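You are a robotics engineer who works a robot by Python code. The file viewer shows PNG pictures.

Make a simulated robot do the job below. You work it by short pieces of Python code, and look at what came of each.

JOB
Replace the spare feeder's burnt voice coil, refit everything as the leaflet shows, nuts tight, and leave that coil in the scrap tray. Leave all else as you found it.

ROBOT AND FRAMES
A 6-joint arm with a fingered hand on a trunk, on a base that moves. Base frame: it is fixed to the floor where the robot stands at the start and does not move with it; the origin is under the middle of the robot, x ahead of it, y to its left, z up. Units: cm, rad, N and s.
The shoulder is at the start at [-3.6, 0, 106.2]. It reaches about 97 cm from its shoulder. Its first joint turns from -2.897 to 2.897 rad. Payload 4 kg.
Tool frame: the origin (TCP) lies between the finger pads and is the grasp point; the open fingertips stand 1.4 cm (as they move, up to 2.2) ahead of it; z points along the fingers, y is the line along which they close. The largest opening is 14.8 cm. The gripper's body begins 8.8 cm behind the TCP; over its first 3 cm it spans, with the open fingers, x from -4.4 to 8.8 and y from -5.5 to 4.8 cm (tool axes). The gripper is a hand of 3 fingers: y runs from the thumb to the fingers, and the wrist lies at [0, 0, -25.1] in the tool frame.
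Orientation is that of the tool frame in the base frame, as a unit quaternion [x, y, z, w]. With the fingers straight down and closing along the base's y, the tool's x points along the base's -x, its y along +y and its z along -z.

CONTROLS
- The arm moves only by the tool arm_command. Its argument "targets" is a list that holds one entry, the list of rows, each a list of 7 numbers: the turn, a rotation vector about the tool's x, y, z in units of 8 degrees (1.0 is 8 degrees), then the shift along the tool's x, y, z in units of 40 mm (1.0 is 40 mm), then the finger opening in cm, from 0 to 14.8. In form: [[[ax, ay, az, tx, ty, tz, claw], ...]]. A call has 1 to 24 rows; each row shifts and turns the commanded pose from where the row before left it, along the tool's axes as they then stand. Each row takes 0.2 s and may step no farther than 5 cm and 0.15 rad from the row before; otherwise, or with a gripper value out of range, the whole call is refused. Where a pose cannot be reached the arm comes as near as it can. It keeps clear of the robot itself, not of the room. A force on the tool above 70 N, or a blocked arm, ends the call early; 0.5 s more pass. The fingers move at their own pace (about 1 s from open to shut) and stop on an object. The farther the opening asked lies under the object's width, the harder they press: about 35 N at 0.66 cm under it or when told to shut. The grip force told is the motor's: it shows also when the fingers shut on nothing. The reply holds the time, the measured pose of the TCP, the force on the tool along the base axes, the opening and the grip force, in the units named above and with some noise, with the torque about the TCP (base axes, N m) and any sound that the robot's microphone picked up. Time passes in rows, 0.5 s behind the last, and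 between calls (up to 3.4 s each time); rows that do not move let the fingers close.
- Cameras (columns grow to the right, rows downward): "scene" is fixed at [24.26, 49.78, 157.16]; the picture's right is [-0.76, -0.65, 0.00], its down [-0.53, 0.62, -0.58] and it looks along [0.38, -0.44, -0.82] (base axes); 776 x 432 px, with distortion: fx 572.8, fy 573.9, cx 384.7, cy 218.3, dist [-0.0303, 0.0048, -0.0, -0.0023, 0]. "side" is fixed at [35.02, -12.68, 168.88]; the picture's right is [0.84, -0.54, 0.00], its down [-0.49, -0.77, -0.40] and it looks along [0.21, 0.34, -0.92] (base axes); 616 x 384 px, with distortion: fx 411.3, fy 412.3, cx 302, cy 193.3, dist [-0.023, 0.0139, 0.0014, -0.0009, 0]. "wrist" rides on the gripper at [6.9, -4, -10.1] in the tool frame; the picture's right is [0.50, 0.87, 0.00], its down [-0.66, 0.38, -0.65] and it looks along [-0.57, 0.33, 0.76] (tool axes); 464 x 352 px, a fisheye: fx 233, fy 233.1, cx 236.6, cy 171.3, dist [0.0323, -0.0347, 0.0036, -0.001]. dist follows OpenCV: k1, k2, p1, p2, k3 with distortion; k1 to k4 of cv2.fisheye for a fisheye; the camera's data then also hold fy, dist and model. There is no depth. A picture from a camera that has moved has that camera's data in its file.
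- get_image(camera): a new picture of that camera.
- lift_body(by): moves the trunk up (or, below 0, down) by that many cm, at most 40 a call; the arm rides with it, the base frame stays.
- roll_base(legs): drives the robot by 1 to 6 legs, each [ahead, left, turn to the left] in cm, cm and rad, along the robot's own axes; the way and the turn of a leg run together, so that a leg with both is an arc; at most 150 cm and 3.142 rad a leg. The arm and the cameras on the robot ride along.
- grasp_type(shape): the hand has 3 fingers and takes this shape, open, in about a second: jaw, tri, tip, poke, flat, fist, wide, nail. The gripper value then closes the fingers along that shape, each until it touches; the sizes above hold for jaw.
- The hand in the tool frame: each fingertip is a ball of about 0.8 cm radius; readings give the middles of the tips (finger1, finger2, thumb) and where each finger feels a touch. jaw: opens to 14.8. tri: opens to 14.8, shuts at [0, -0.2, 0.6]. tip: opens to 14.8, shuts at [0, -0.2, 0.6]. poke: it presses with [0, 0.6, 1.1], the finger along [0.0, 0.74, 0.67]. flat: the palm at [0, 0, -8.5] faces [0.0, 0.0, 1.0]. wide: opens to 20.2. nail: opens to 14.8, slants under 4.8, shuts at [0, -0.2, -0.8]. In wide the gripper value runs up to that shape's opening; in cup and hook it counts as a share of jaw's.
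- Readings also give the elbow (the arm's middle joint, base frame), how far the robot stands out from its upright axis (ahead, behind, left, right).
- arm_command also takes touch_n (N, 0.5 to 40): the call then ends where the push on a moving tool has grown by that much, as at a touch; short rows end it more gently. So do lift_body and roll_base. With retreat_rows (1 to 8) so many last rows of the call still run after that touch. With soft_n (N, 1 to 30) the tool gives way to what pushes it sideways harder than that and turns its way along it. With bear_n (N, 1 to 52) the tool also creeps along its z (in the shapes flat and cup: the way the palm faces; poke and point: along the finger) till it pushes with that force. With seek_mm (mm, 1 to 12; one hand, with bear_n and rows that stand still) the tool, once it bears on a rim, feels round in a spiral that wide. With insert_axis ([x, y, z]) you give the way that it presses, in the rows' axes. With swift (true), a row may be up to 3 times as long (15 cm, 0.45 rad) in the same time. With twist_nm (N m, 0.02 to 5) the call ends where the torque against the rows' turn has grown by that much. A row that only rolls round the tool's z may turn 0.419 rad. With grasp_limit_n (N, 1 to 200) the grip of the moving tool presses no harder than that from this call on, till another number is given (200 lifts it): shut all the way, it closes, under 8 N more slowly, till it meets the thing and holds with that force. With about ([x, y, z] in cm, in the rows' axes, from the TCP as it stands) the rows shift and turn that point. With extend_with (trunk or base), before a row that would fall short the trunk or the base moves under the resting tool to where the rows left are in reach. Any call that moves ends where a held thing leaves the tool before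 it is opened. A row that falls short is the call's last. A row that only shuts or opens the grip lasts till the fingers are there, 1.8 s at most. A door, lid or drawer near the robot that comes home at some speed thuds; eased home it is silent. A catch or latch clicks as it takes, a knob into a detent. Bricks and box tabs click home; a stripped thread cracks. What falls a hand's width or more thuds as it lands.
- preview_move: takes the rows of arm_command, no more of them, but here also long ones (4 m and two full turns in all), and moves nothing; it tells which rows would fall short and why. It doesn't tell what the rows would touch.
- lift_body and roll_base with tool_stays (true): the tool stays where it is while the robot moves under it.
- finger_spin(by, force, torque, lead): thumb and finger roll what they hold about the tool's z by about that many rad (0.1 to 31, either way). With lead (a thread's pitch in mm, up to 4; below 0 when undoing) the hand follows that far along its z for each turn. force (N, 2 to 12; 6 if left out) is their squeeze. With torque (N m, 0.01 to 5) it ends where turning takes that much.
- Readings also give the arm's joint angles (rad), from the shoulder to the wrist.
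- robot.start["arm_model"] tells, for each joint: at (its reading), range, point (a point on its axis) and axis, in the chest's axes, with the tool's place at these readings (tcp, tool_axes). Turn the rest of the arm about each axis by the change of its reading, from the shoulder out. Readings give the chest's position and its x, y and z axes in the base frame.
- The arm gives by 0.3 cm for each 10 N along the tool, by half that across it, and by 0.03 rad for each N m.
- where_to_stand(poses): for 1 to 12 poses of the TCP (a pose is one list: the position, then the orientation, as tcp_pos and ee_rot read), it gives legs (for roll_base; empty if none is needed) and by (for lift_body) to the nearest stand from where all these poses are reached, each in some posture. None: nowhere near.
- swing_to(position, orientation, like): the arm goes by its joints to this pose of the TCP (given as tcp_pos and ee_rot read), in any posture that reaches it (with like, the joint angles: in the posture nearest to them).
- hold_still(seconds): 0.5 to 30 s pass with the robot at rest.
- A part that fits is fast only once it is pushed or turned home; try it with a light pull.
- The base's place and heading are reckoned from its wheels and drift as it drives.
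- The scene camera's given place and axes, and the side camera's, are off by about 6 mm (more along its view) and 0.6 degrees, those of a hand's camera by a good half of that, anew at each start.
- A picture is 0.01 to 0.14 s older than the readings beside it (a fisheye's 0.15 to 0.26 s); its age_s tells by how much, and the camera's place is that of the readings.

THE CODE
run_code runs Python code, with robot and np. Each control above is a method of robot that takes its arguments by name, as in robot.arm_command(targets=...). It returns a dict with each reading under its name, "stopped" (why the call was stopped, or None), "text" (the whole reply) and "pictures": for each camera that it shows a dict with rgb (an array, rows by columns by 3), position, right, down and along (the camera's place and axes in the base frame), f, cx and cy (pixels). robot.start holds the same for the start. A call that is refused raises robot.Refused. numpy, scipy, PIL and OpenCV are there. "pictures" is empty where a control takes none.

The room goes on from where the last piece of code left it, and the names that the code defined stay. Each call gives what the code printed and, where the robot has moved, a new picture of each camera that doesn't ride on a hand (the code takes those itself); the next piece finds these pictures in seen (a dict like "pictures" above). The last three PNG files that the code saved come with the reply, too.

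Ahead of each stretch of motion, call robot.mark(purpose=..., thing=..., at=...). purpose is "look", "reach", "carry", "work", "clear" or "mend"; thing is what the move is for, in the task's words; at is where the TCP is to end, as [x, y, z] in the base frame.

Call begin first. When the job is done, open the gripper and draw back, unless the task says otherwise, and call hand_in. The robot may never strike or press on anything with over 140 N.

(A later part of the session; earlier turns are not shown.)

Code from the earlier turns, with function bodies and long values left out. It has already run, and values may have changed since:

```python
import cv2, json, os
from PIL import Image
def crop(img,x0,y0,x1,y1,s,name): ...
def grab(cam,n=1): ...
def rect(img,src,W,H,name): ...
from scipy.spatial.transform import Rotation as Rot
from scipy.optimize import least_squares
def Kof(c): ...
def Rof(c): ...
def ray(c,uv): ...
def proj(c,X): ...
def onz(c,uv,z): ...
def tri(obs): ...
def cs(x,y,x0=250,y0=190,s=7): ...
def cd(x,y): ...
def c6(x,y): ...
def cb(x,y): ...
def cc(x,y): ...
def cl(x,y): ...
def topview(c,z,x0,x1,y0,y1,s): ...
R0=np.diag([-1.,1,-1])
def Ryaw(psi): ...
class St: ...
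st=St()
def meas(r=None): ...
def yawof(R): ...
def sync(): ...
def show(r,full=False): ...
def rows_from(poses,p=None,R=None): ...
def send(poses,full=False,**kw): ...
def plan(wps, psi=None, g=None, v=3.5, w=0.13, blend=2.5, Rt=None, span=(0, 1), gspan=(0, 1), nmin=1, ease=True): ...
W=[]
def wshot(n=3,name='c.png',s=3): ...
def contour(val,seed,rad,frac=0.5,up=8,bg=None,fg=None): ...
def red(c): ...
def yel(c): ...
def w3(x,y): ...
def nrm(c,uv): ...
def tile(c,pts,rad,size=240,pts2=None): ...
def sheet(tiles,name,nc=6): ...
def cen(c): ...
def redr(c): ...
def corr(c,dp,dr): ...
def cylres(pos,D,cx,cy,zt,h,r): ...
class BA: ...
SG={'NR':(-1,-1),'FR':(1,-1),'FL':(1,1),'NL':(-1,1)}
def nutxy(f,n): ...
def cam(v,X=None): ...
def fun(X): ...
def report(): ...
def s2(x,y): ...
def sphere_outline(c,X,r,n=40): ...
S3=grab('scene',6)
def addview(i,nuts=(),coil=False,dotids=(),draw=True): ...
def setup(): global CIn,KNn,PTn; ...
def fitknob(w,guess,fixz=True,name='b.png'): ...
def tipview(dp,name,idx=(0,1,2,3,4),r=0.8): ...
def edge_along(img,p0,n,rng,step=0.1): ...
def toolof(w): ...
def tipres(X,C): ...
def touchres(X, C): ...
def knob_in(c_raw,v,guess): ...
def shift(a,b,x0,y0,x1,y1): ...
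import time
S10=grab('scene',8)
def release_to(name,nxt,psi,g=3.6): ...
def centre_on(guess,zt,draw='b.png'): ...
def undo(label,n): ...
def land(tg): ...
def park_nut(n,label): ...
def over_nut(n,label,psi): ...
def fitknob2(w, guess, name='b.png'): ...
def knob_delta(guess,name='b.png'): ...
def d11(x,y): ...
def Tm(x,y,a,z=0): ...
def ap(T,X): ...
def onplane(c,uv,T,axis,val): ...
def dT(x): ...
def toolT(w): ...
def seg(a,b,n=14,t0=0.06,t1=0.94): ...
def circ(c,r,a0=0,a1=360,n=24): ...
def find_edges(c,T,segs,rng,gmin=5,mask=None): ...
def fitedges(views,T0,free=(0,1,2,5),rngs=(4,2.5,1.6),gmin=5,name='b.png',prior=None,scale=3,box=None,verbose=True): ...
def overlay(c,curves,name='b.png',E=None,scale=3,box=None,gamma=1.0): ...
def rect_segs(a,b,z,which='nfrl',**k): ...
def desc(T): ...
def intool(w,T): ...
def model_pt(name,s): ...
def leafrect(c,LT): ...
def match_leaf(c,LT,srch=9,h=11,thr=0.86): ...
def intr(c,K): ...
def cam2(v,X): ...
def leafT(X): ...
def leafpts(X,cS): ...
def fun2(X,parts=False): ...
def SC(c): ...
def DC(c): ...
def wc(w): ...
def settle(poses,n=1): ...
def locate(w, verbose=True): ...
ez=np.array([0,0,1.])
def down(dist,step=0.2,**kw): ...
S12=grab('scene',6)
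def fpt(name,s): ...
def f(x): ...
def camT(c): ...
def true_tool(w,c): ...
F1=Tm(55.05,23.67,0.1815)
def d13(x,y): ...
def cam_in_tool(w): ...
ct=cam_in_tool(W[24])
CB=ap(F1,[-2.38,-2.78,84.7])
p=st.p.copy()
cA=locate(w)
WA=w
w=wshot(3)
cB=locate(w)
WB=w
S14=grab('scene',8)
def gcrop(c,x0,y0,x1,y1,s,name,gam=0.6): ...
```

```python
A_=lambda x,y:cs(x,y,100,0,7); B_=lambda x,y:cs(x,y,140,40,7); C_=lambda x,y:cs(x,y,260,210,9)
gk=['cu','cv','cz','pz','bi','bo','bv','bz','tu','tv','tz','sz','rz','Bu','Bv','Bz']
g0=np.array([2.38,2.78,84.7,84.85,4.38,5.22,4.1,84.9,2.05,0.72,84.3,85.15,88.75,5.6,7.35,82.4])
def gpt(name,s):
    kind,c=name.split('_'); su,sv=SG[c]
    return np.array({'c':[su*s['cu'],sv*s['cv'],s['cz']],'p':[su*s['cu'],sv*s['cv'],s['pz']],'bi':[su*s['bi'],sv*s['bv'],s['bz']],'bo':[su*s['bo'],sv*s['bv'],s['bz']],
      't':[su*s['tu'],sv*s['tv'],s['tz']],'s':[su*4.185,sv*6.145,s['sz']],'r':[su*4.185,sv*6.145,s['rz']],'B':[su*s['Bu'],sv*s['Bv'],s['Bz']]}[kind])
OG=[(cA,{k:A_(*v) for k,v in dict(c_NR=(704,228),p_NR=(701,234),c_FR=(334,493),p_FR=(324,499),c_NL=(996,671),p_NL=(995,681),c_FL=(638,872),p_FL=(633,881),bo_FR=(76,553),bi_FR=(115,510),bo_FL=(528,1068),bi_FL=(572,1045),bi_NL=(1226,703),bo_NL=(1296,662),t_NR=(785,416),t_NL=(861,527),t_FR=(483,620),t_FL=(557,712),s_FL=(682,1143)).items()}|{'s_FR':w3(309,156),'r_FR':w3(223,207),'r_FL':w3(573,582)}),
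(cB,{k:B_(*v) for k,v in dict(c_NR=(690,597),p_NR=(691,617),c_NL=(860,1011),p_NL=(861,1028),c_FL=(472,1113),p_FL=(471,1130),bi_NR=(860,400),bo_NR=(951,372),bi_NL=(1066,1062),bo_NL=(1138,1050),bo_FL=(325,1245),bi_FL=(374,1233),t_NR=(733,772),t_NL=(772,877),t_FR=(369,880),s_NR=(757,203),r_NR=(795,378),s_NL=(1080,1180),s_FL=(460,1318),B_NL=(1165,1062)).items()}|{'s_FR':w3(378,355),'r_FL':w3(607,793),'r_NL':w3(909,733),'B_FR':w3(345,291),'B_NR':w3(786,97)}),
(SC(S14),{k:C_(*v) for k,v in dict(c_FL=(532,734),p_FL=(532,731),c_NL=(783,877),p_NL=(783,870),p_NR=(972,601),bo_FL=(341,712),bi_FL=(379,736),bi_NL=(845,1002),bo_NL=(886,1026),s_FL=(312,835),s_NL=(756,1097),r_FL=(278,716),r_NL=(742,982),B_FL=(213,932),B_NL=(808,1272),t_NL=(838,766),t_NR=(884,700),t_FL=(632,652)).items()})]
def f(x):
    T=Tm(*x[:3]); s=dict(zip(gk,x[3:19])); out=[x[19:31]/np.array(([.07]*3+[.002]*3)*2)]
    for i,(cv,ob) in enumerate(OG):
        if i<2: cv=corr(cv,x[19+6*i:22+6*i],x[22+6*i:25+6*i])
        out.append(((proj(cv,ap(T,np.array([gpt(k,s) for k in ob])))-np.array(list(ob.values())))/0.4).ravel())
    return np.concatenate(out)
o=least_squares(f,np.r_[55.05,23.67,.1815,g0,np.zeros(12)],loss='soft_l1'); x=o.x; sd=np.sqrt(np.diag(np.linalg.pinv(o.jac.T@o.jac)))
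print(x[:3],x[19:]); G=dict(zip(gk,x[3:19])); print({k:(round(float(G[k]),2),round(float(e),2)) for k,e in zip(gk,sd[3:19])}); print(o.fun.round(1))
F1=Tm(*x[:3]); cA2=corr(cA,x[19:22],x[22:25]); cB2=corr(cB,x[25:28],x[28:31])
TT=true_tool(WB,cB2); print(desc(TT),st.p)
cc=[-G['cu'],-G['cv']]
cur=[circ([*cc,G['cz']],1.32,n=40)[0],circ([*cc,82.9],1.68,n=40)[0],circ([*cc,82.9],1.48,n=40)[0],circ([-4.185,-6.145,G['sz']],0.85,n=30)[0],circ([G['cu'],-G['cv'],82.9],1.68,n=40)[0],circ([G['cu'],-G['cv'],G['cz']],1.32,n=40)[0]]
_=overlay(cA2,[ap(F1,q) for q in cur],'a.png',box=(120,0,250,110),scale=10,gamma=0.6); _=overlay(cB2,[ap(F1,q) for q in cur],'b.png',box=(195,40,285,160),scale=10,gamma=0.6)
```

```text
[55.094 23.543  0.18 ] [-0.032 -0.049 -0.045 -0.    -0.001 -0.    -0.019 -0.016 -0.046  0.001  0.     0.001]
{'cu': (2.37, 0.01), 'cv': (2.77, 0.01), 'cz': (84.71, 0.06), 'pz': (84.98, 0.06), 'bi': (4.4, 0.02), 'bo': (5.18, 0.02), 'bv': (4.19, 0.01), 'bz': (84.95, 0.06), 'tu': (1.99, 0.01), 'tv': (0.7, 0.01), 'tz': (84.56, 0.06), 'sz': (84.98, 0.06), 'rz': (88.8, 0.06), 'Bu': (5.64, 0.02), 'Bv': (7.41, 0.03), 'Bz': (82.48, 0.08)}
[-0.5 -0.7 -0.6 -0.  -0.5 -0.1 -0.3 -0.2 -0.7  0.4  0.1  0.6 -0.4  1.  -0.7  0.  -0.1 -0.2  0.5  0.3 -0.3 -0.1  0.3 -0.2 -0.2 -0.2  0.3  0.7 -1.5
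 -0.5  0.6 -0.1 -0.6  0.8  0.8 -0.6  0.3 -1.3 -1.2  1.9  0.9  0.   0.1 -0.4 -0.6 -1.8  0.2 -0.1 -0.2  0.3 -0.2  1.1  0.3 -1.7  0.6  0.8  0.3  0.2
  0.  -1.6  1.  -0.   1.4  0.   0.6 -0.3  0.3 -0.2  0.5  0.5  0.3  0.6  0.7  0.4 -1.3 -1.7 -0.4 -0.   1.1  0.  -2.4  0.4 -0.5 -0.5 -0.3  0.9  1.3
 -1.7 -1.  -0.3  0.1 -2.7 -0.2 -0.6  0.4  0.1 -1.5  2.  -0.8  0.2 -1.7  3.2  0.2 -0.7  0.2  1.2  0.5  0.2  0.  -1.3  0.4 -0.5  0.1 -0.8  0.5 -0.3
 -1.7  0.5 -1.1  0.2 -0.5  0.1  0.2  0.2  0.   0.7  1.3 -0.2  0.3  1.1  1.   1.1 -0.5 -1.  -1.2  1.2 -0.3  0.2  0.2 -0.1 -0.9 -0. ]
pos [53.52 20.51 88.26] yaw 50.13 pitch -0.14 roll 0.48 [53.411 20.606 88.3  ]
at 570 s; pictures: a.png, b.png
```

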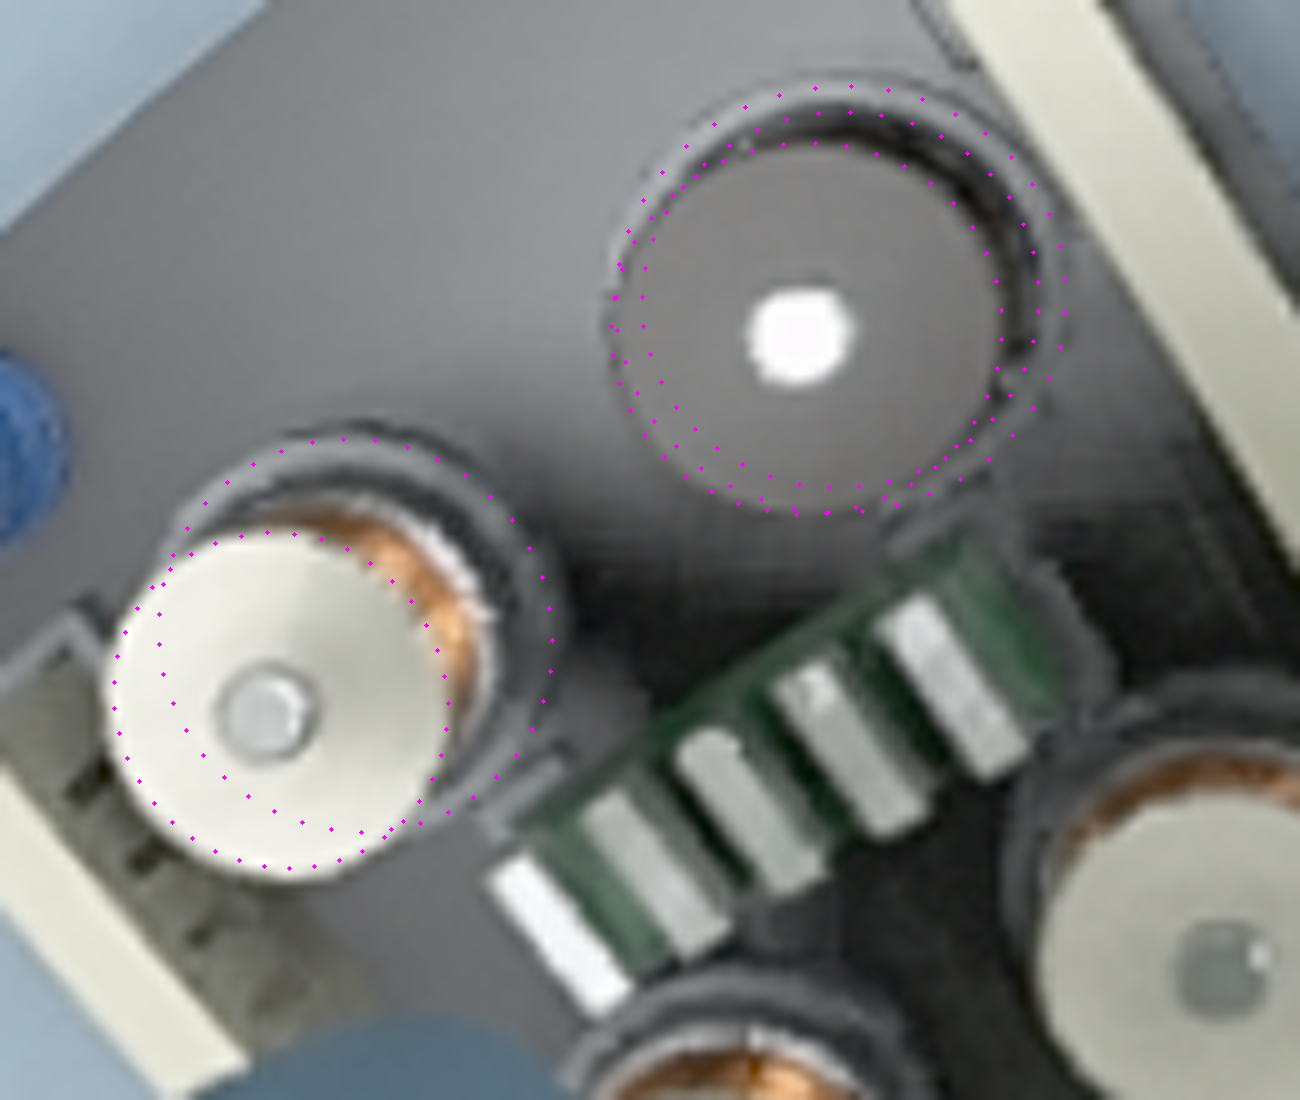

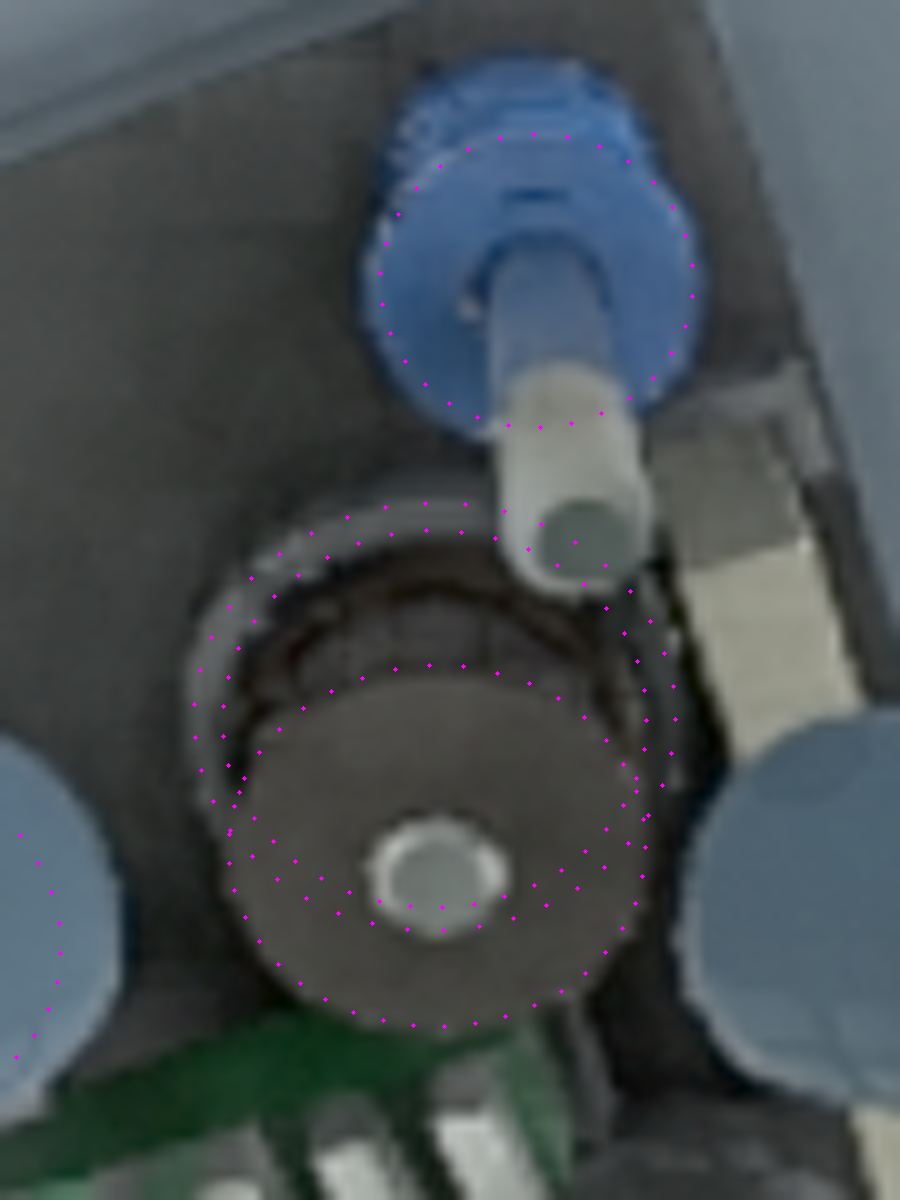

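```python
from scipy.optimize import differential_evolution
cu,cv_=2.37,2.77
def dbox(P,lo,hi): 
    d=np.maximum(lo-P,P-hi); return np.linalg.norm(np.maximum(d,0),axis=-1)+np.minimum(d.max(-1),0)
def dcyl(P,c,r,top):
    a=np.linalg.norm(P[...,:2]-c,axis=-1)-r; b=P[...,2]-top; return np.hypot(np.maximum(a,0),np.maximum(b,0))+np.minimum(np.maximum(a,b),0)
def obst(P,board=True,spacer=True):   # origin: burnt coil's flange top, feeder axes
    L=[dbox(P,np.array([cu-2,cv_-.7,-5]),np.array([cu+2,cv_+.7,-.15])),dcyl(P,np.array([2*cu,0]),1.35,0),dcyl(P,np.array([0,2*cv_]),1.35,0),
       dcyl(P,np.array([2*cu,0]),.4,.27),dcyl(P,np.array([0,2*cv_]),.4,.27),dcyl(P,np.array([cu-4.185,cv_-6.145]),.3,4.1),dcyl(P,np.array([cu+4.185,cv_-6.145]),.3,4.1)]
    if board: L.append(dbox(P,np.array([cu-5.18,cv_-4.19,-5]),np.array([cu-4.4,cv_+4.19,.24])))
    if spacer: L.append(dcyl(P,np.array([cu-4.185,cv_-6.145]),.9,.27))
    return np.min(L,0)
TT_=np.linspace(0,1,5)[:,None]
def finger_pts(r):  # (radial, up) from the TCP
    a=np.array([r,-.6]);b=np.array([r+1.0,1.25]);c=np.array([r+2.95,3.9]); return np.vstack([a+(b-a)*TT_,(b+(c-b)*TT_)[1:]])
def hand(x):
    R=Rot.from_rotvec([x[4],x[5],0]).as_matrix(); th=x[3]+np.radians([0,120,240]); E=(R@np.c_[np.cos(th),np.sin(th),0*th].T).T; return x[:3],E,R[:,2]
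RS=np.linspace(4.2,0.9,67)
def evalg(x,mode,**k):
    p,E,U=hand(x); tips=p+RS[:,None,None]*E[None]-0.6*U
    d=dcyl(tips,np.zeros(2),1.35,0)-0.92; rc=[];C=[];N=[]
    idx=[0,1,2] if mode==3 else [1,2]
    for i in idx:
        j=np.argmax(d[:,i]<0)
        if j==0: return None
        r=np.interp(0,[d[j,i],d[j-1,i]],[RS[j],RS[j-1]]); t=p+r*E[i]-.6*U; q=np.r_[t[:2]/np.linalg.norm(t[:2])*min(1.35,np.linalg.norm(t[:2])),min(t[2],0)]
        rc.append(r);C.append(q);N.append((q-t)/np.linalg.norm(q-t))
    r0=max(rc)+0.25; cl=9
    for i in range(3):
        lo=rc[idx.index(i)] if i in idx else min(rc)-0.9
        for r in np.linspace(lo,r0,4):
            fp_=finger_pts(r); P=p+fp_[:,:1]*E[i]+fp_[:,1:]*U
            cl=min(cl,(obst(np.vstack([P,P+[0,0,1.],P+[0,0,2.]]),**k)-0.97).min())
            if i not in idx: cl=min(cl,(dcyl(P,np.zeros(2),1.35,0)-.97).min())
    C=np.array(C);N=np.array(N)
    if mode==2:
        l=(C[1]-C[0])/np.linalg.norm(C[1]-C[0]); ang=np.degrees(np.arccos([N[0]@l,-N[1]@l]).max())
    else:
        n=np.cross(C[1]-C[0],C[2]-C[0]); n/=np.linalg.norm(n); a=np.sort(np.arctan2(C[:,1],C[:,0])); gap=np.degrees(np.diff(np.r_[a,a[0]+2*np.pi]).max())
        ang=np.degrees(np.arcsin(np.abs(N@n)).max())+max(0,gap-160)
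    return cl,ang,r0,rc,C
def search(mode,maxang,tilt,seed=0,**k):
    def cost(x):
        e=evalg(x,mode,**k)
        if e is None: return 20
        return -e[0]+0.1*max(0,e[1]-maxang)+0.1*np.hypot(x[4],x[5])
    o=differential_evolution(cost,[(-2.2,2.2),(-2.2,2.2),(-.6,2.2),(0,2*np.pi if mode==2 else 2.1),(-tilt,tilt),(-tilt,tilt)],seed=seed,maxiter=70,popsize=14,tol=1e-4,polish=False)
    e=evalg(o.x,mode,**k); print(mode,k,'x',o.x[:3],'th %.0f'%np.degrees(o.x[3]),'tilt',np.degrees(o.x[4:]).round(1),'clear %.2f ang %.0f r0 %.2f'%e[:3],np.round(e[3],2),'contact dirs',np.degrees(np.arctan2(e[4][:,1],e[4][:,0])).round(0),e[4][:,2].round(2)); return o.x
t0=time.time()
x3=search(3,20,0.5); x3b=search(3,20,0.3,board=False); x2=search(2,18,0.6); x2b=search(2,18,0.6,seed=3)
print(time.time()-t0)
```

```text
3 {} x [-0.072 -0.567  0.481] th 98 tilt [-16.1  20.5] clear -0.17 ang 20 r0 3.22 [2.97 1.49 2.14] contact dirs [ 111. -130.  -44.] [-0.71  0.   -0.53]
3 {'board': False} x [-1.523 -0.043  0.421] th 97 tilt [17.1 -4.2] clear 0.59 ang 20 r0 3.90 [1.43 0.95 3.65] contact dirs [ 138. -170.  -34.] [ 0.   -0.37 -0.33]
2 {} x [-0.269 -0.212  1.267] th 215 tilt [-14.8  21.3] clear 0.24 ang 18 r0 2.80 [2.5  2.55] contact dirs [-42. 111.] [0. 0.]
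2 {} x [ 1.207 -0.092  0.851] th 16 tilt [ 23.5 -17.8] clear 0.17 ang 17 r0 3.01 [2.76 2.52] contact dirs [107. -65.] [ 0.   -0.81]
87.55066132545471
at 570 s; pictures: none, as the robot has not moved
```

```python
def cost(x,wa):
    e=evalg(x,2)
    if e is None: return 20
    return -min(e[0],0.3)+wa*e[1]+0.15*np.hypot(x[4],x[5])+0.3*abs(e[3][0]-e[3][1])
XS=[]
for wa in (0.004,0.012):
    o=differential_evolution(cost,[(-1.8,.3),(-1.2,.5),(.5,1.8),(np.radians(185),np.radians(225)),(-.4,.1),(0,.55)],args=(wa,),seed=1,maxiter=90,popsize=12,tol=1e-5,polish=False)
    e=evalg(o.x,2); p,E,U=hand(o.x); XS.append(o.x)
    print('x',o.x[:3],'th %.0f'%np.degrees(o.x[3]),'tilt',np.degrees(o.x[4:]).round(1),'clear %.2f ang %.0f r0 %.2f'%e[:3],np.round(e[3],2),'dirs',np.degrees(np.arctan2(e[4][:,1],e[4][:,0])).round(0))
    for i in range(3):
        r_=[e[3][0],*e[3]][i]; print('  tip',i,p+r_*E[i]-.6*U,'open',p+e[2]*E[i]-.6*U,[round(float((obst(p+finger_pts(r)[:,:1]*E[i]+finger_pts(r)[:,1:]*U)-.97).min()),2) for r in (e[2]+.15,e[2],r_,r_-.5,r_-.9)])
```

```text
x [-0.751 -0.336  1.486] th 204 tilt [-8.9 20.1] clear 0.30 ang 31 r0 2.72 [2.47 2.47] dirs [-63. 111.]
  tip 0 [-3.049 -1.362  1.854] open [-3.261 -1.456  1.948] [0.89, 0.8, 0.66, 0.46, 0.31]
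  tip 1 [ 0.963 -1.915  0.465] open [ 1.157 -2.066  0.418] [0.19, 0.31, 0.53, 0.98, 1.05]
  tip 2 [-0.782  1.994  0.468] open [-0.764  2.24   0.421] [0.28, 0.3, 0.3, 0.29, 0.28]
x [-0.846 -0.356  1.132] th 203 tilt [-10.4  24.7] clear 0.16 ang 1 r0 2.87 [2.62 2.62] dirs [-68. 113.]
  tip 0 [-3.252 -1.367  1.778] open [-3.458 -1.454  1.891] [0.92, 0.8, 0.63, 0.34, 0.16]
  tip 1 [ 0.862 -2.1    0.005] open [ 1.049 -2.256 -0.051] [0.05, 0.16, 0.36, 0.79, 0.85]
  tip 2 [-0.897  2.085  0.005] open [-0.878  2.328 -0.051] [0.14, 0.16, 0.16, 0.12, 0.09]
at 570 s; pictures: none, as the robot has not moved
```

```python
OBS={'term':lambda P:dbox(P,np.array([cu-2,cv_-.7,-5]),np.array([cu+2,cv_+.7,-.15])),'FRcoil':lambda P:np.minimum(dcyl(P,np.array([2*cu,0]),1.35,0),dcyl(P,np.array([2*cu,0]),.4,.27)),
'NLcoil':lambda P:dcyl(P,np.array([0,2*cv_]),1.35,0),'NRrod':lambda P:dcyl(P,np.array([cu-4.185,cv_-6.145]),.3,4.1),'FRrod':lambda P:dcyl(P,np.array([cu+4.185,cv_-6.145]),.3,4.1),
'board':lambda P:dbox(P,np.array([cu-5.18,cv_-4.19,-5]),np.array([cu-4.4,cv_+4.19,.24])),'NRsp':lambda P:dcyl(P,np.array([cu-4.185,cv_-6.145]),.9,.27),'FRsp':lambda P:dcyl(P,np.array([cu+4.185,cv_-6.145]),.9,.27),'coil':lambda P:dcyl(P,np.zeros(2),1.35,0)}
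def fpts2(r):
    a=np.array([r,-.6]);b=np.array([r+1.0,1.25]);c=np.array([r+2.95,3.9]);d=np.array([3.8,9.0]); t=np.linspace(0,1,9)[:,None]
    return np.vstack([a+(b-a)*t,b+(c-b)*t,c+(d-c)*t]),np.r_[np.full(9,.97),np.linspace(.95,1.1,9),np.full(9,1.1)]
def pinch(a2,at,h,tau):
    rr=1.35+np.sqrt(.9**2-h*h); t2=np.array([rr*np.cos(np.radians(a2)),rr*np.sin(np.radians(a2)),h]); tt=np.array([rr*np.cos(np.radians(at)),rr*np.sin(np.radians(at)),h])
    l=t2-tt; r=np.linalg.norm(l)/np.sqrt(3); l/=np.linalg.norm(l); d=np.array([-l[1],l[0],0]); tau=np.radians(tau)
    E0=d*np.cos(tau)+ez*np.sin(tau); U=-d*np.sin(tau)+ez*np.cos(tau); p=(t2+tt)/2+r/2*E0+.6*U
    return p,np.array([E0,-.5*E0-.866*l,-.5*E0+.866*l]),U,r   # idle, thumb, finger2
def clear(p,E,U,rs,names=('idle','thumb','f2')):
    for i in range(3):
        o={}
        for r in rs[i]:
            q,rad=fpts2(r); P=p+q[:,:1]*E[i]+q[:,1:]*U
            for k,fn in OBS.items():
                if k=='coil' and i>0: continue
                o[k]=min(o.get(k,9),min((fn(P+[0,0,z])-rad).min() for z in (0,.7,1.5,3)))
        print('    ',names[i],{k:round(float(v),2) for k,v in o.items() if v<0.8})
for a2,at,h,tau in [(110,-62,.22,22),(110,-70,.22,20),(110,-70,.22,17),(110,-78,.22,18),(108,-75,.28,16)]:
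    p,E,U,r=pinch(a2,at,h,tau); print(a2,at,h,tau,'p',p,'r %.2f'%r); clear(p,E,U,[(r+.3,r,2.0),(r+.3,r),(r+.3,r)])
```

```text
110 -62 0.22 22 p [-0.737 -0.328  1.256] r 2.56
     idle {'board': 0.24}
     thumb {'FRrod': 0.06}
     f2 {'term': 0.17, 'NLcoil': 0.55, 'board': 0.3}
110 -70 0.22 20 p [-0.94  -0.342  1.223] r 2.57
     idle {'board': 0.14}
     thumb {'FRrod': 0.58}
     f2 {'term': 0.15, 'NLcoil': 0.59, 'board': 0.3}
110 -70 0.22 17 p [-0.988 -0.36   1.169] r 2.57
     idle {'board': -0.02}
     thumb {'FRrod': 0.77}
     f2 {'term': 0.16, 'NLcoil': 0.63, 'board': 0.3}
110 -78 0.22 18 p [-1.141 -0.327  1.186] r 2.56
     idle {'board': 0.08}
     thumb {'NRsp': 0.7}
     f2 {'term': 0.13, 'NLcoil': 0.63, 'board': 0.3}
108 -75 0.28 16 p [-1.07  -0.317  1.208] r 2.55
     idle {'board': 0.01}
     thumb {}
     f2 {'term': 0.09, 'NLcoil': 0.68, 'board': 0.38}
at 570 s; pictures: none, as the robot has not moved
```

```python
pP,EP,UP,rP=pinch(111.5,-70,.22,22); clear(pP,EP,UP,[(rP+.3,rP,2.05),(rP+.3,rP),(rP+.3,rP)])
yv=-EP[1]/np.linalg.norm(EP[1]); zv=-UP; RP_=np.c_[np.cross(yv,zv),yv,zv]; print(RP_@[-.866,.5,0],EP[2])
CO=np.array([-cu,-cv_,84.71])
def world_pose(F): return ap(F,CO+pP),F[:3,:3]@RP_
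pw,Rw=world_pose(F1); print(pw,np.degrees(yawof(Rw)))
def hand_clear(poses,F,skip=('coil',)):
    Fi=np.linalg.inv(F); o={}
    for p,R,g in poses:
        q,rad=fpts2(g/2+.8)
        for a in (30,150,270):
            e=R@[np.cos(np.radians(a)),np.sin(np.radians(a)),0]; P=ap(Fi,p+q[:,:1]*e-q[:,1:]*R[:,2])-CO
            for k,fn in OBS.items():
                if k not in skip: o[k]=min(o.get(k,9),(fn(P)-rad).min())
    return {k:round(float(v),2) for k,v in o.items() if v<1.2}
cmdoff=st.p-TT[:3,3]; Roff=st.R@(TT[:3,:3]@R0).T; print(cmdoff,Rot.from_matrix(Roff).as_rotvec())
poses=plan([pw+cmdoff+[0,0,1.6]],Rt=Rw,g=4.1,v=1.0,w=0.1); print(len(poses),hand_clear(poses,F1,()))
pv=robot.preview_move(targets=[rows_from(poses)]); print(pv['text'])
robot.mark(purpose='reach',thing='burnt voice coil',at=list(pw))
r=send(settle(poses,2),full=True,touch_n=4)
w=wshot(3); c=locate(w)
```

```text
idle {'board': 0.26}
     thumb {'FRrod': 0.41}
     f2 {'term': 0.19, 'NLcoil': 0.59, 'board': 0.25}
[ 0.127  0.974 -0.187] [ 0.127  0.974 -0.187]
[52.405 19.881 85.967] 61.042279763540165
[-0.113  0.099  0.044] [-0.007 -0.005  0.005]
7 {'FRrod': 1.0, 'board': 0.98, 'coil': 1.09}
every row is in reach
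fingertips at the last pose, as now bent (base frame): [[50.1, 18.6, 88.0], [52.1, 22.4, 86.5], [54.4, 18.5, 86.5]]
t 571.8 p [52.34 20.01 87.84] yaw 61.1 z [-0.32, -0.191, -0.928] F [-0.7, 0.3, 0.7] M [0.01, -0.03, 0.0] gap 4.04 gf 0.0 stop None ['mean force: [-0.2, -0.29, -0.02]', "joints allow a turn about the tool's z of: [5.236, -0.698]"]
  tips [[2.35, 1.42, 0.48], [-2.44, 1.39, 0.66], [0.01, -2.93, 0.62]] j [-0.379, 0.937, 0.0, 0.841, -0.12, 1.583, -2.227]
W 39 [55.78 14.03 98.39]
leaflet 5 shift [ 0.084 -0.094  0.061] [-0.002 -0.003  0.003]
at 572 s; pictures: scene, side, c.png
```

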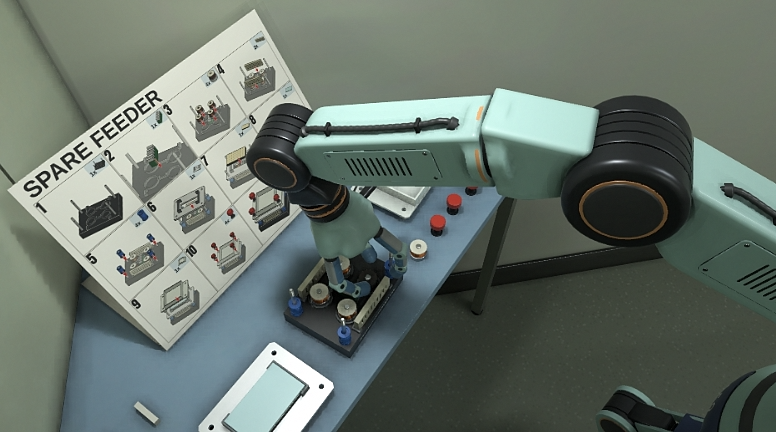

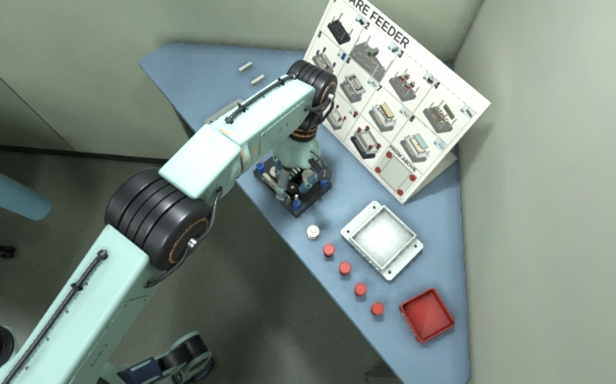

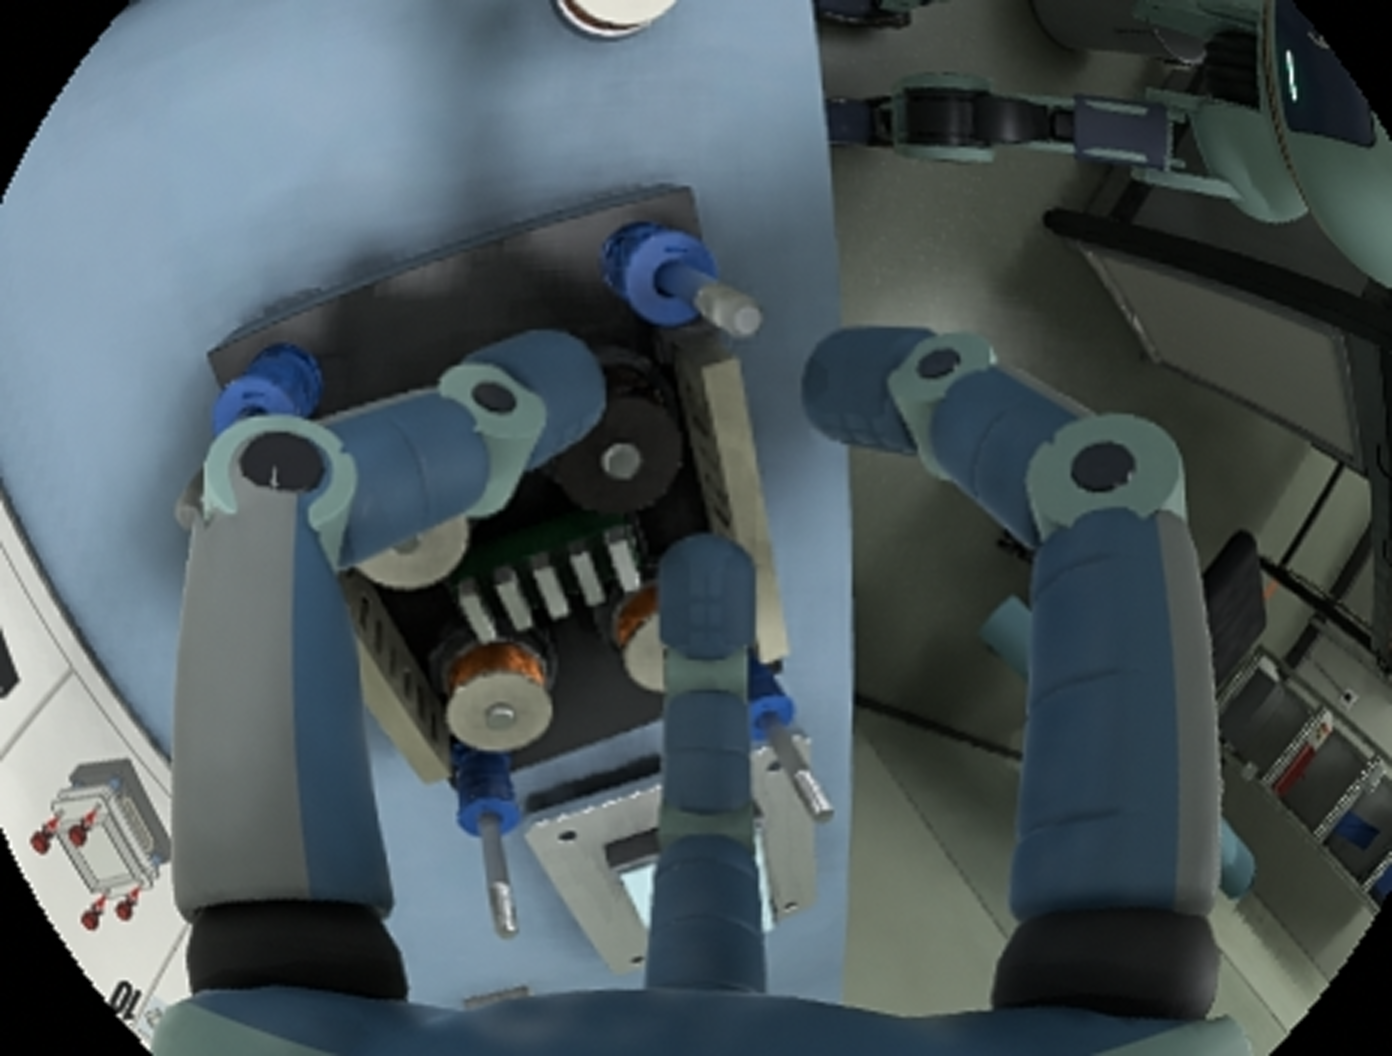

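```python
def pnp(w,picks,F,sig=(.15,.004)):
    c=wc(w); P=ap(F,np.array([gpt(k,G) for k in picks])); U=np.array([w3(*v) for v in picks.values()])
    o=least_squares(lambda x:np.r_[((proj(corr(c,x[:3],x[3:]),P)-U)/0.5).ravel(),x/np.array([sig[0]]*3+[sig[1]]*3)],np.zeros(6),loss='soft_l1')
    print('pnp',o.x,np.abs(o.fun[:-6]).max().round(1),np.median(np.abs(o.fun[:-6])).round(2)); return corr(c,o.x[:3],o.x[3:])
picks=dict(p_NR=(621,461),p_FL=(500,716),c_FL=(499,710),r_NR=(744,319),s_NR=(669,278),bo_NR=(735,356),bi_NR=(700,365),bo_NL=(789,653),bi_NL=(758,661),B_NR=(692,187),B_FR=(208,354),r_FL=(506,932),r_NL=(824,812),s_FL=(488,815),t_NR=(626,537),bo_FL=(422,782),bi_FL=(449,777))
c2=pnp(w,picks,F1); TT=true_tool(w,c2); print(TT[:3,3],st.p,Rot.from_matrix((TT[:3,:3]@R0)@Rw.T).as_rotvec())
def fmask(w,extra=0.25):
    c=cam_in_tool(w); m=np.zeros((352,464),np.uint8)
    for t in w['tips']:
        r=np.hypot(t[0],t[1]); e=np.r_[t[:2]/r,0]; r+=0.15
        a=np.array([r,.6]); b=np.array([np.interp(r,[2.5,5.8,8.2],[3.5,6.06,7.65]) if r>2.5 else r+1,-1.35]); d=np.array([np.interp(r,[2.5,3.25,5.8,8.2],[5.44,5.84,6.59,6.46]) if r>2.5 else r+2.9,-4.1]); f_=np.array([3.8,-9.])
        for s0,s1 in((a,b),(b,d),(d,f_)):
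            for u in np.linspace(0,1,8):
                q=s0+(s1-s0)*u; X=q[0]*e+[0,0,q[1]]; cv2.fillConvexPoly(m,sphere_outline(c,X,1.0+extra).round().astype(np.int32),1)
    m[325:]=1; return m>0
INS=[seg((-G['bo'],-G['bv'],G['bz']),(-G['bo'],G['bv'],G['bz']),20),seg((-G['bi'],-G['bv'],G['bz']),(-G['bi'],G['bv'],G['bz']),20),seg((-G['bi'],G['bv'],G['bz']),(-G['bo'],G['bv'],G['bz']),4,.25,.75),seg((-G['bi'],-G['bv'],G['bz']),(-G['bo'],-G['bv'],G['bz']),4,.25,.75),
 circ([cu,cv_,84.71],1.35),circ([-cu,cv_,84.71],1.35),circ([cu,-cv_,84.71],1.35),seg((-G['Bu'],G['Bv'],G['Bz']),(G['Bu'],G['Bv'],G['Bz'])),seg((-G['Bu'],-G['Bv'],G['Bz']),(-G['Bu'],-5,G['Bz']),6),seg((G['Bu'],-G['Bv'],G['Bz']),(G['Bu'],-5,G['Bz']),6),
 circ([-4.185,-6.145,84.98],.9,200,380,10),seg((G['bo'],0,G['bz']),(G['bo'],G['bv'],G['bz']),8)]
def inside_fix(w,F=None,name='b.png',c0=None):
    F=F1 if F is None else F; c=wc(w) if c0 is None else c0
    T=fitedges([(c,INS,fmask(w))],F,free=(0,1,2,5),rngs=(3.5,2,1.5),gmin=4,name=name)
    Tt=F@np.linalg.inv(T)@true_tool(w,c); return Tt
Tt=inside_fix(w); print(Tt[:3,3])
```

```text
pnp [-0.191 -0.022 -0.192 -0.    -0.001  0.001] 2.4 0.65
[52.394 19.92  87.624] [52.292 19.98  87.611] [ 0.002 -0.001 -0.001]
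  seg res [(0, 20, 0.04), (1, 9, 0.08), (2, 4, -0.13), (3, 4, -0.3), (4, 24, -0.04), (5, 6, -0.25), (6, 8, 0.09), (7, 8, 0.29), (8, 5, -0.73), (9, 4, 0.01), (10, 10, -0.15), (11, 5, -0.28)]
[52.392 19.883 87.551]
at 572 s; pictures: b.png
```

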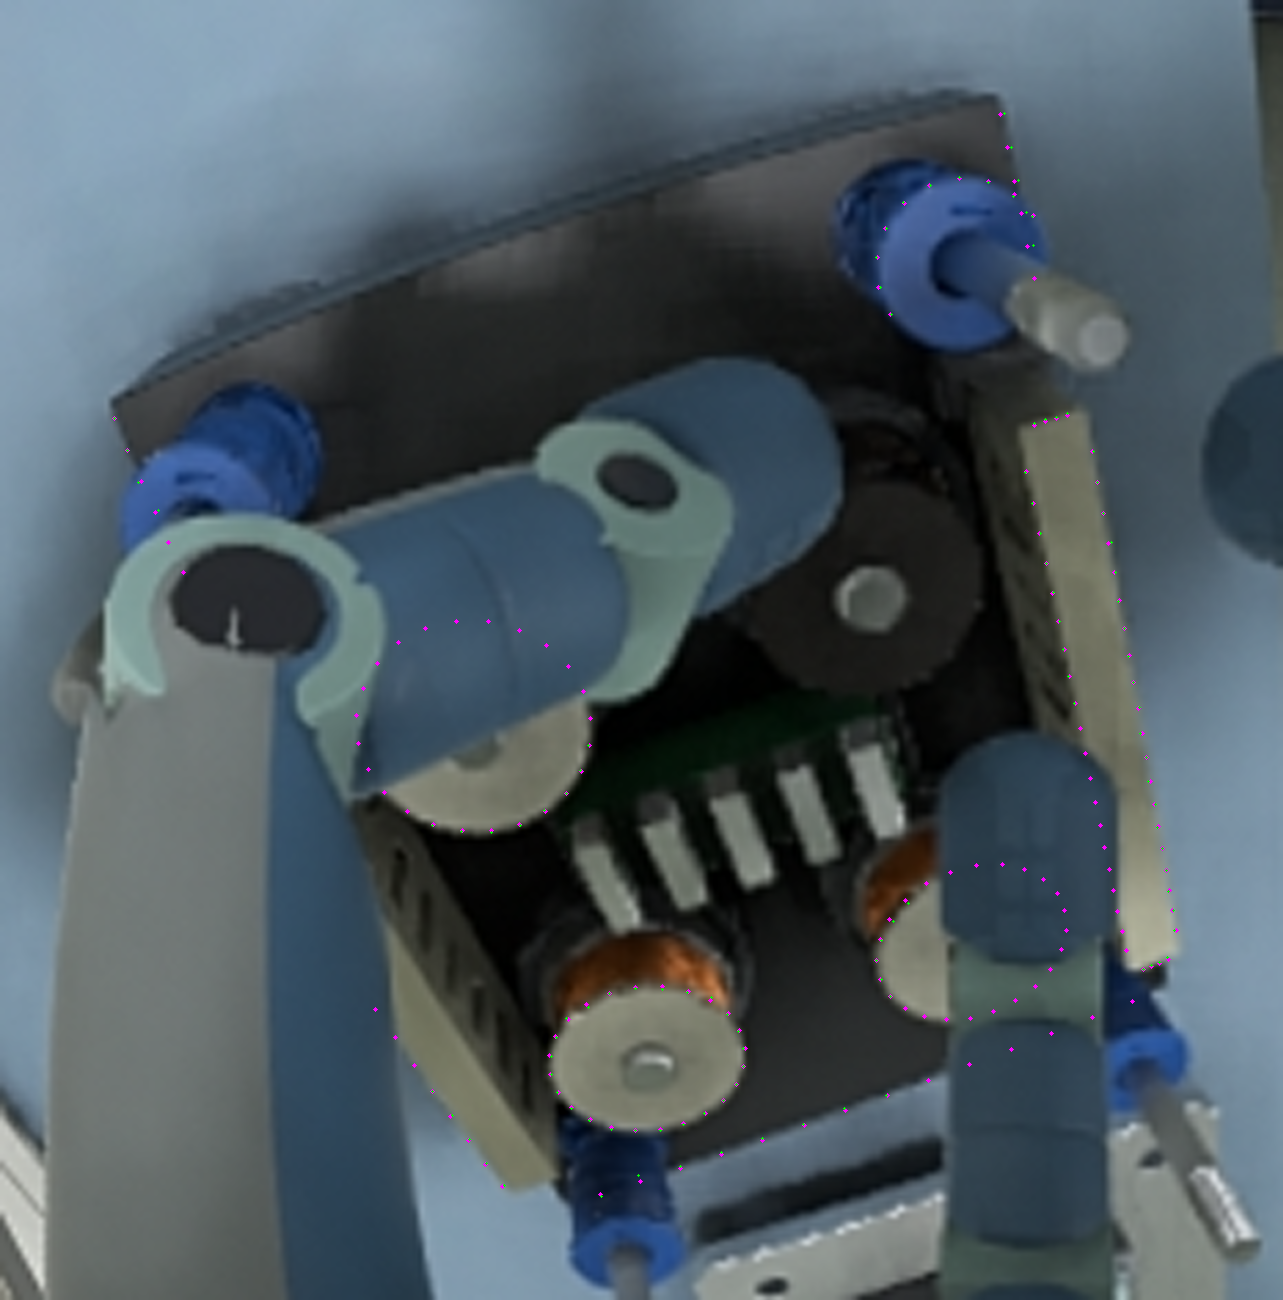

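```python
r=send(settle(plan([st.p+[0.01,-0.02,-1.6]],v=0.4),2),full=True,touch_n=3)
w=wshot(3); Tt=inside_fix(w,name=None); print(Tt[:3,3],pw)
S15=grab('scene',6); crop(S15['rgb'],310,235,420,345,12,'a.png')
```

```text
t 573.6 p [52.48 19.99 85.94] yaw 61.1 z [-0.32, -0.191, -0.928] F [-0.4, 1.5, -0.2] M [0.0, -0.03, 0.03] gap 4.04 gf 0.1 stop None ['mean force: [0.11, 0.21, 0.29]', "joints allow a turn about the tool's z of: [5.236, -0.698]"]
  tips [[2.35, 1.42, 0.48], [-2.44, 1.39, 0.66], [0.01, -2.93, 0.62]] j [-0.377, 0.958, 0.0, 0.846, -0.12, 1.557, -2.225]
W 40 [55.95 13.98 96.77]
  seg res [(0, 20, 0.03), (1, 19, -0.06), (2, 4, -0.21), (3, 4, 0.07), (4, 24, 0.02), (6, 10, -0.16), (7, 7, 0.22), (8, 6, -0.34), (9, 3, -0.12), (10, 10, -0.06), (11, 4, -0.34)]
[52.452 19.864 85.893] [52.405 19.881 85.967]
at 574 s; pictures: scene, side, c.png, a.png
```

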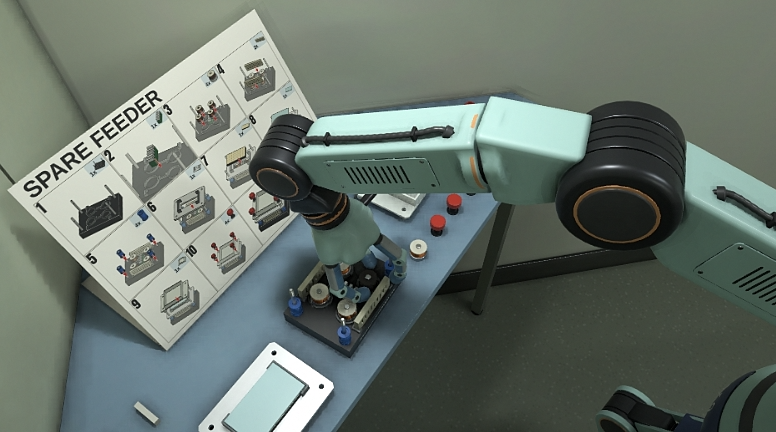

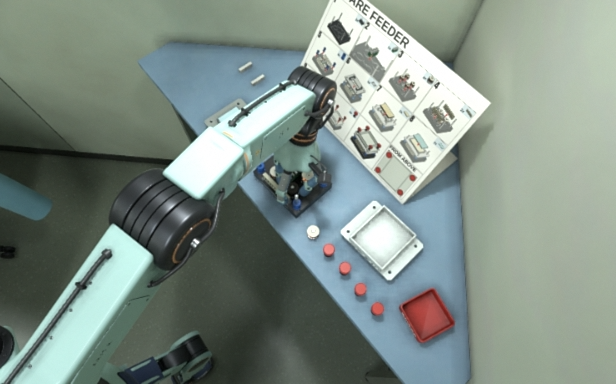

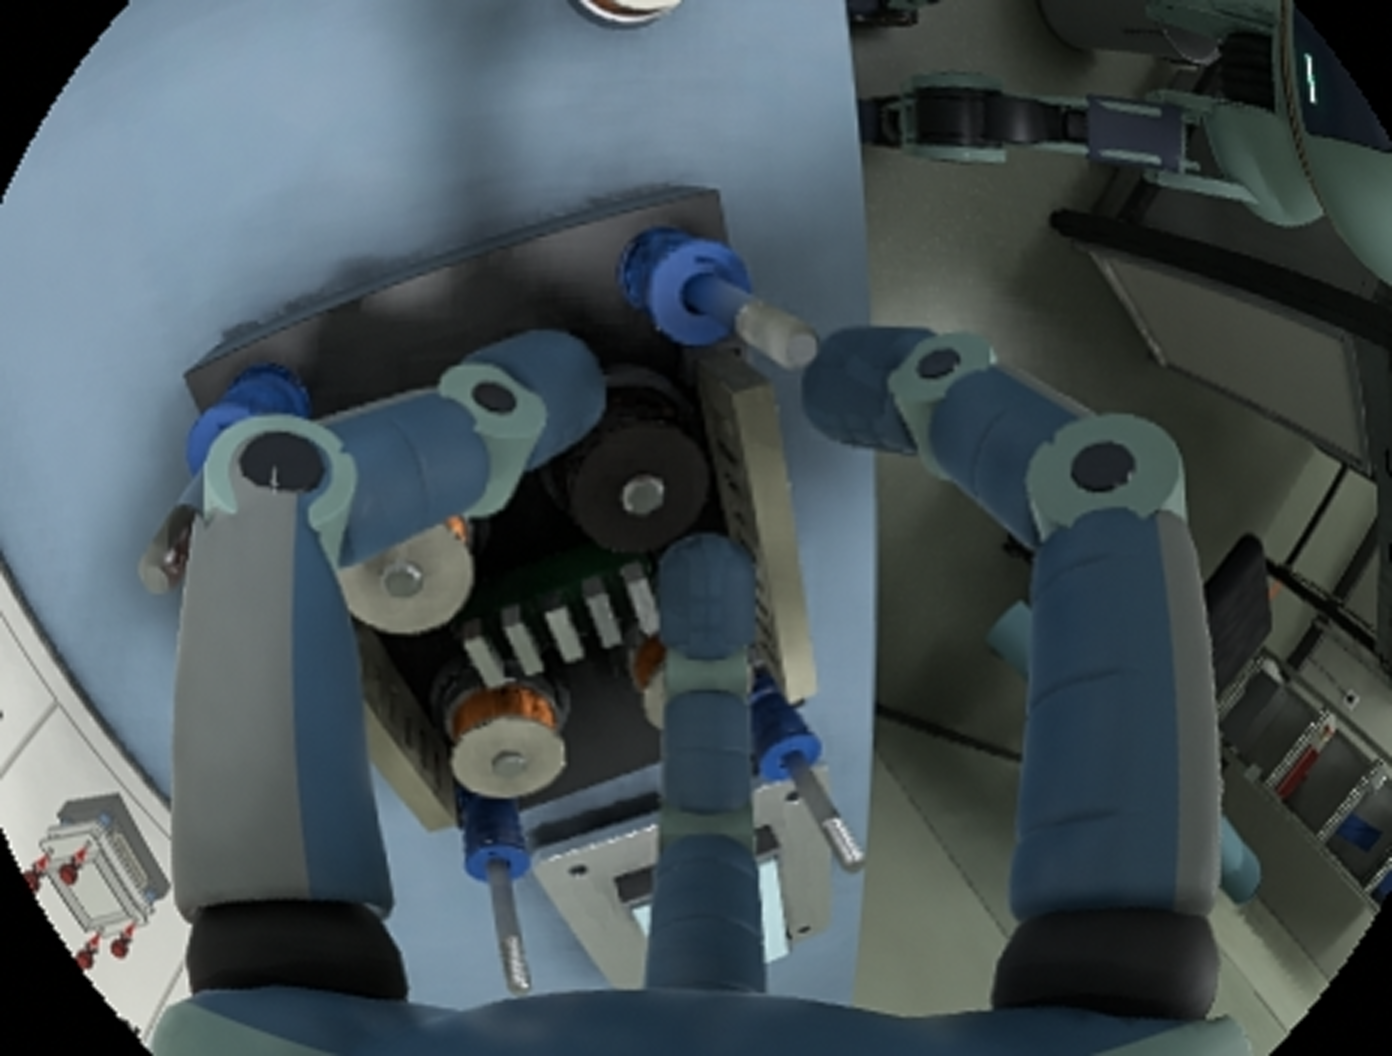

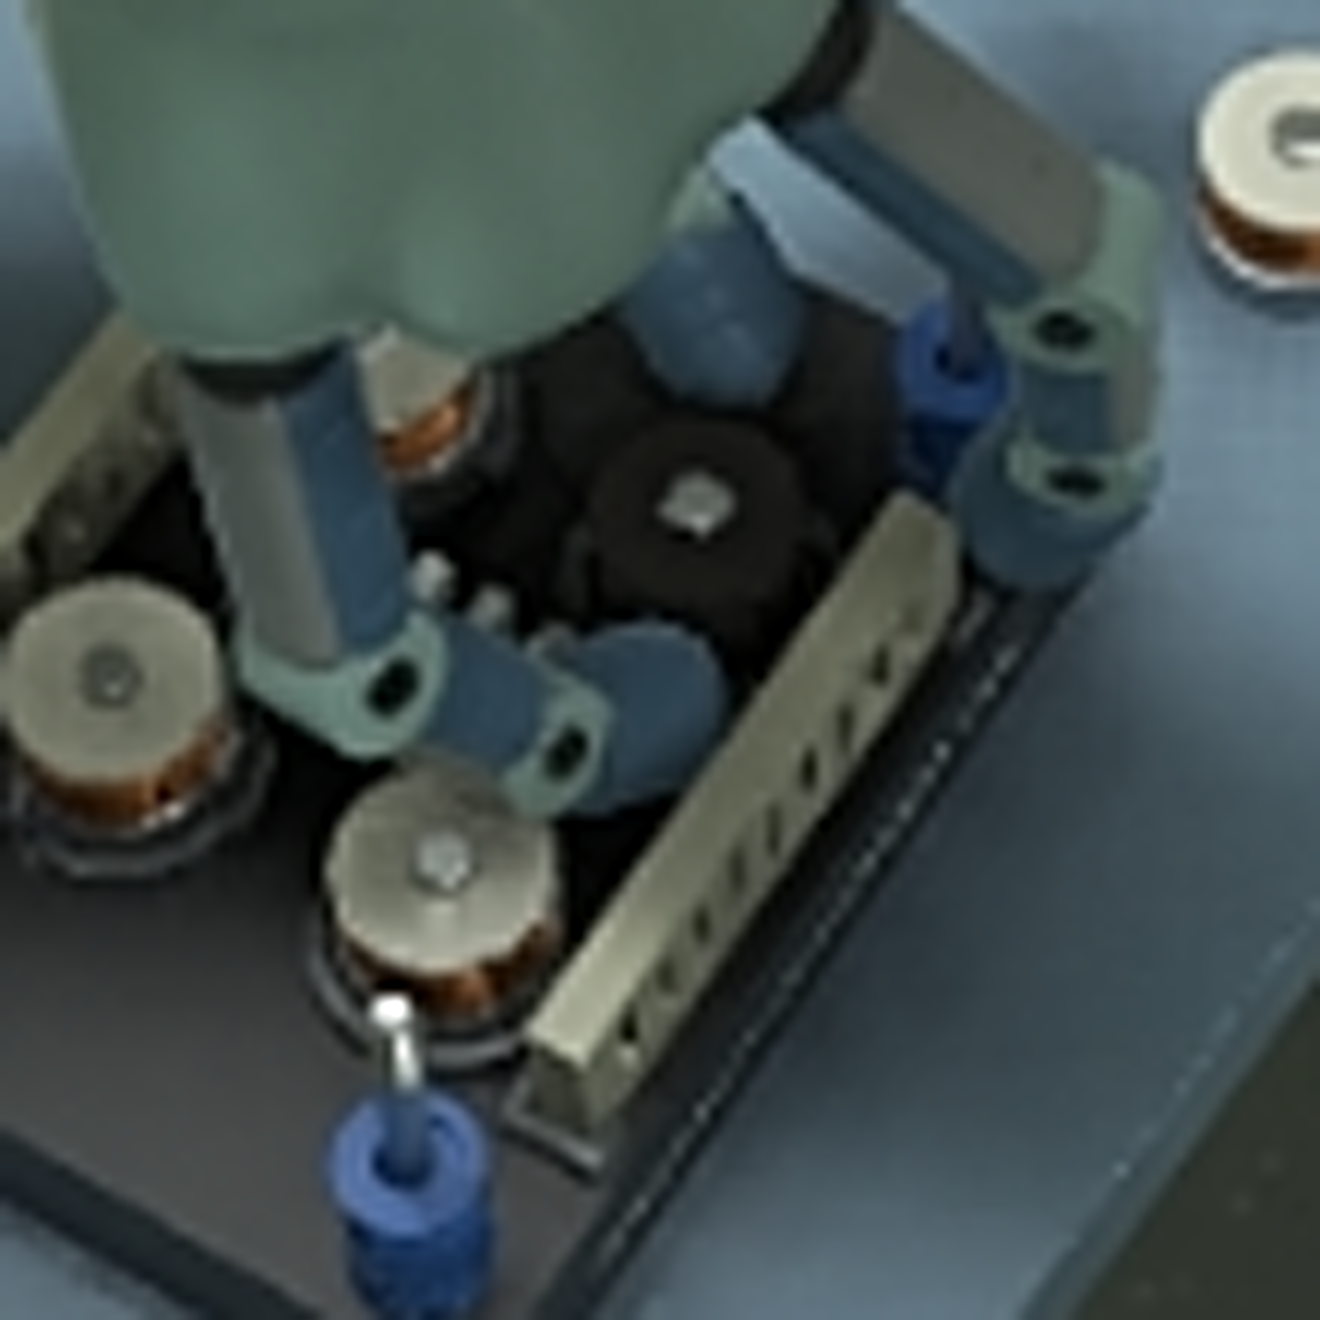

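```python
WC_open=w; COILCMD=(st.p.copy(),st.R.copy()); COILTRUE=Tt.copy()
r=send([(st.p.copy(),st.R,2.7)]*5,full=True,grasp_limit_n=4)
w=wshot(3)
S16=grab('scene',6); gcrop(S16,310,235,420,345,12,'a.png',0.7)
```

```text
t 575.2 p [52.49 20.   85.96] yaw 61.1 z [-0.32, -0.191, -0.928] F [1.0, 1.0, 0.6] M [0.01, 0.01, 0.0] gap 2.89 gf 3.1 stop None ['mean force: [0.14, 0.08, 0.45]', 'touch: [-, [-1.74, 0.51, 0.62], [-0.4, -1.78, 0.75]]', "joints allow a turn about the tool's z of: [5.236, -0.698]"]
  tips [[1.53, 0.87, 0.39], [-1.86, 1.02, 0.61], [-0.05, -2.28, 0.44]] j [-0.377, 0.958, 0.0, 0.846, -0.12, 1.557, -2.225]
W 41 [55.95 13.98 96.78]
at 575 s; pictures: scene, side, c.png, a.png
```

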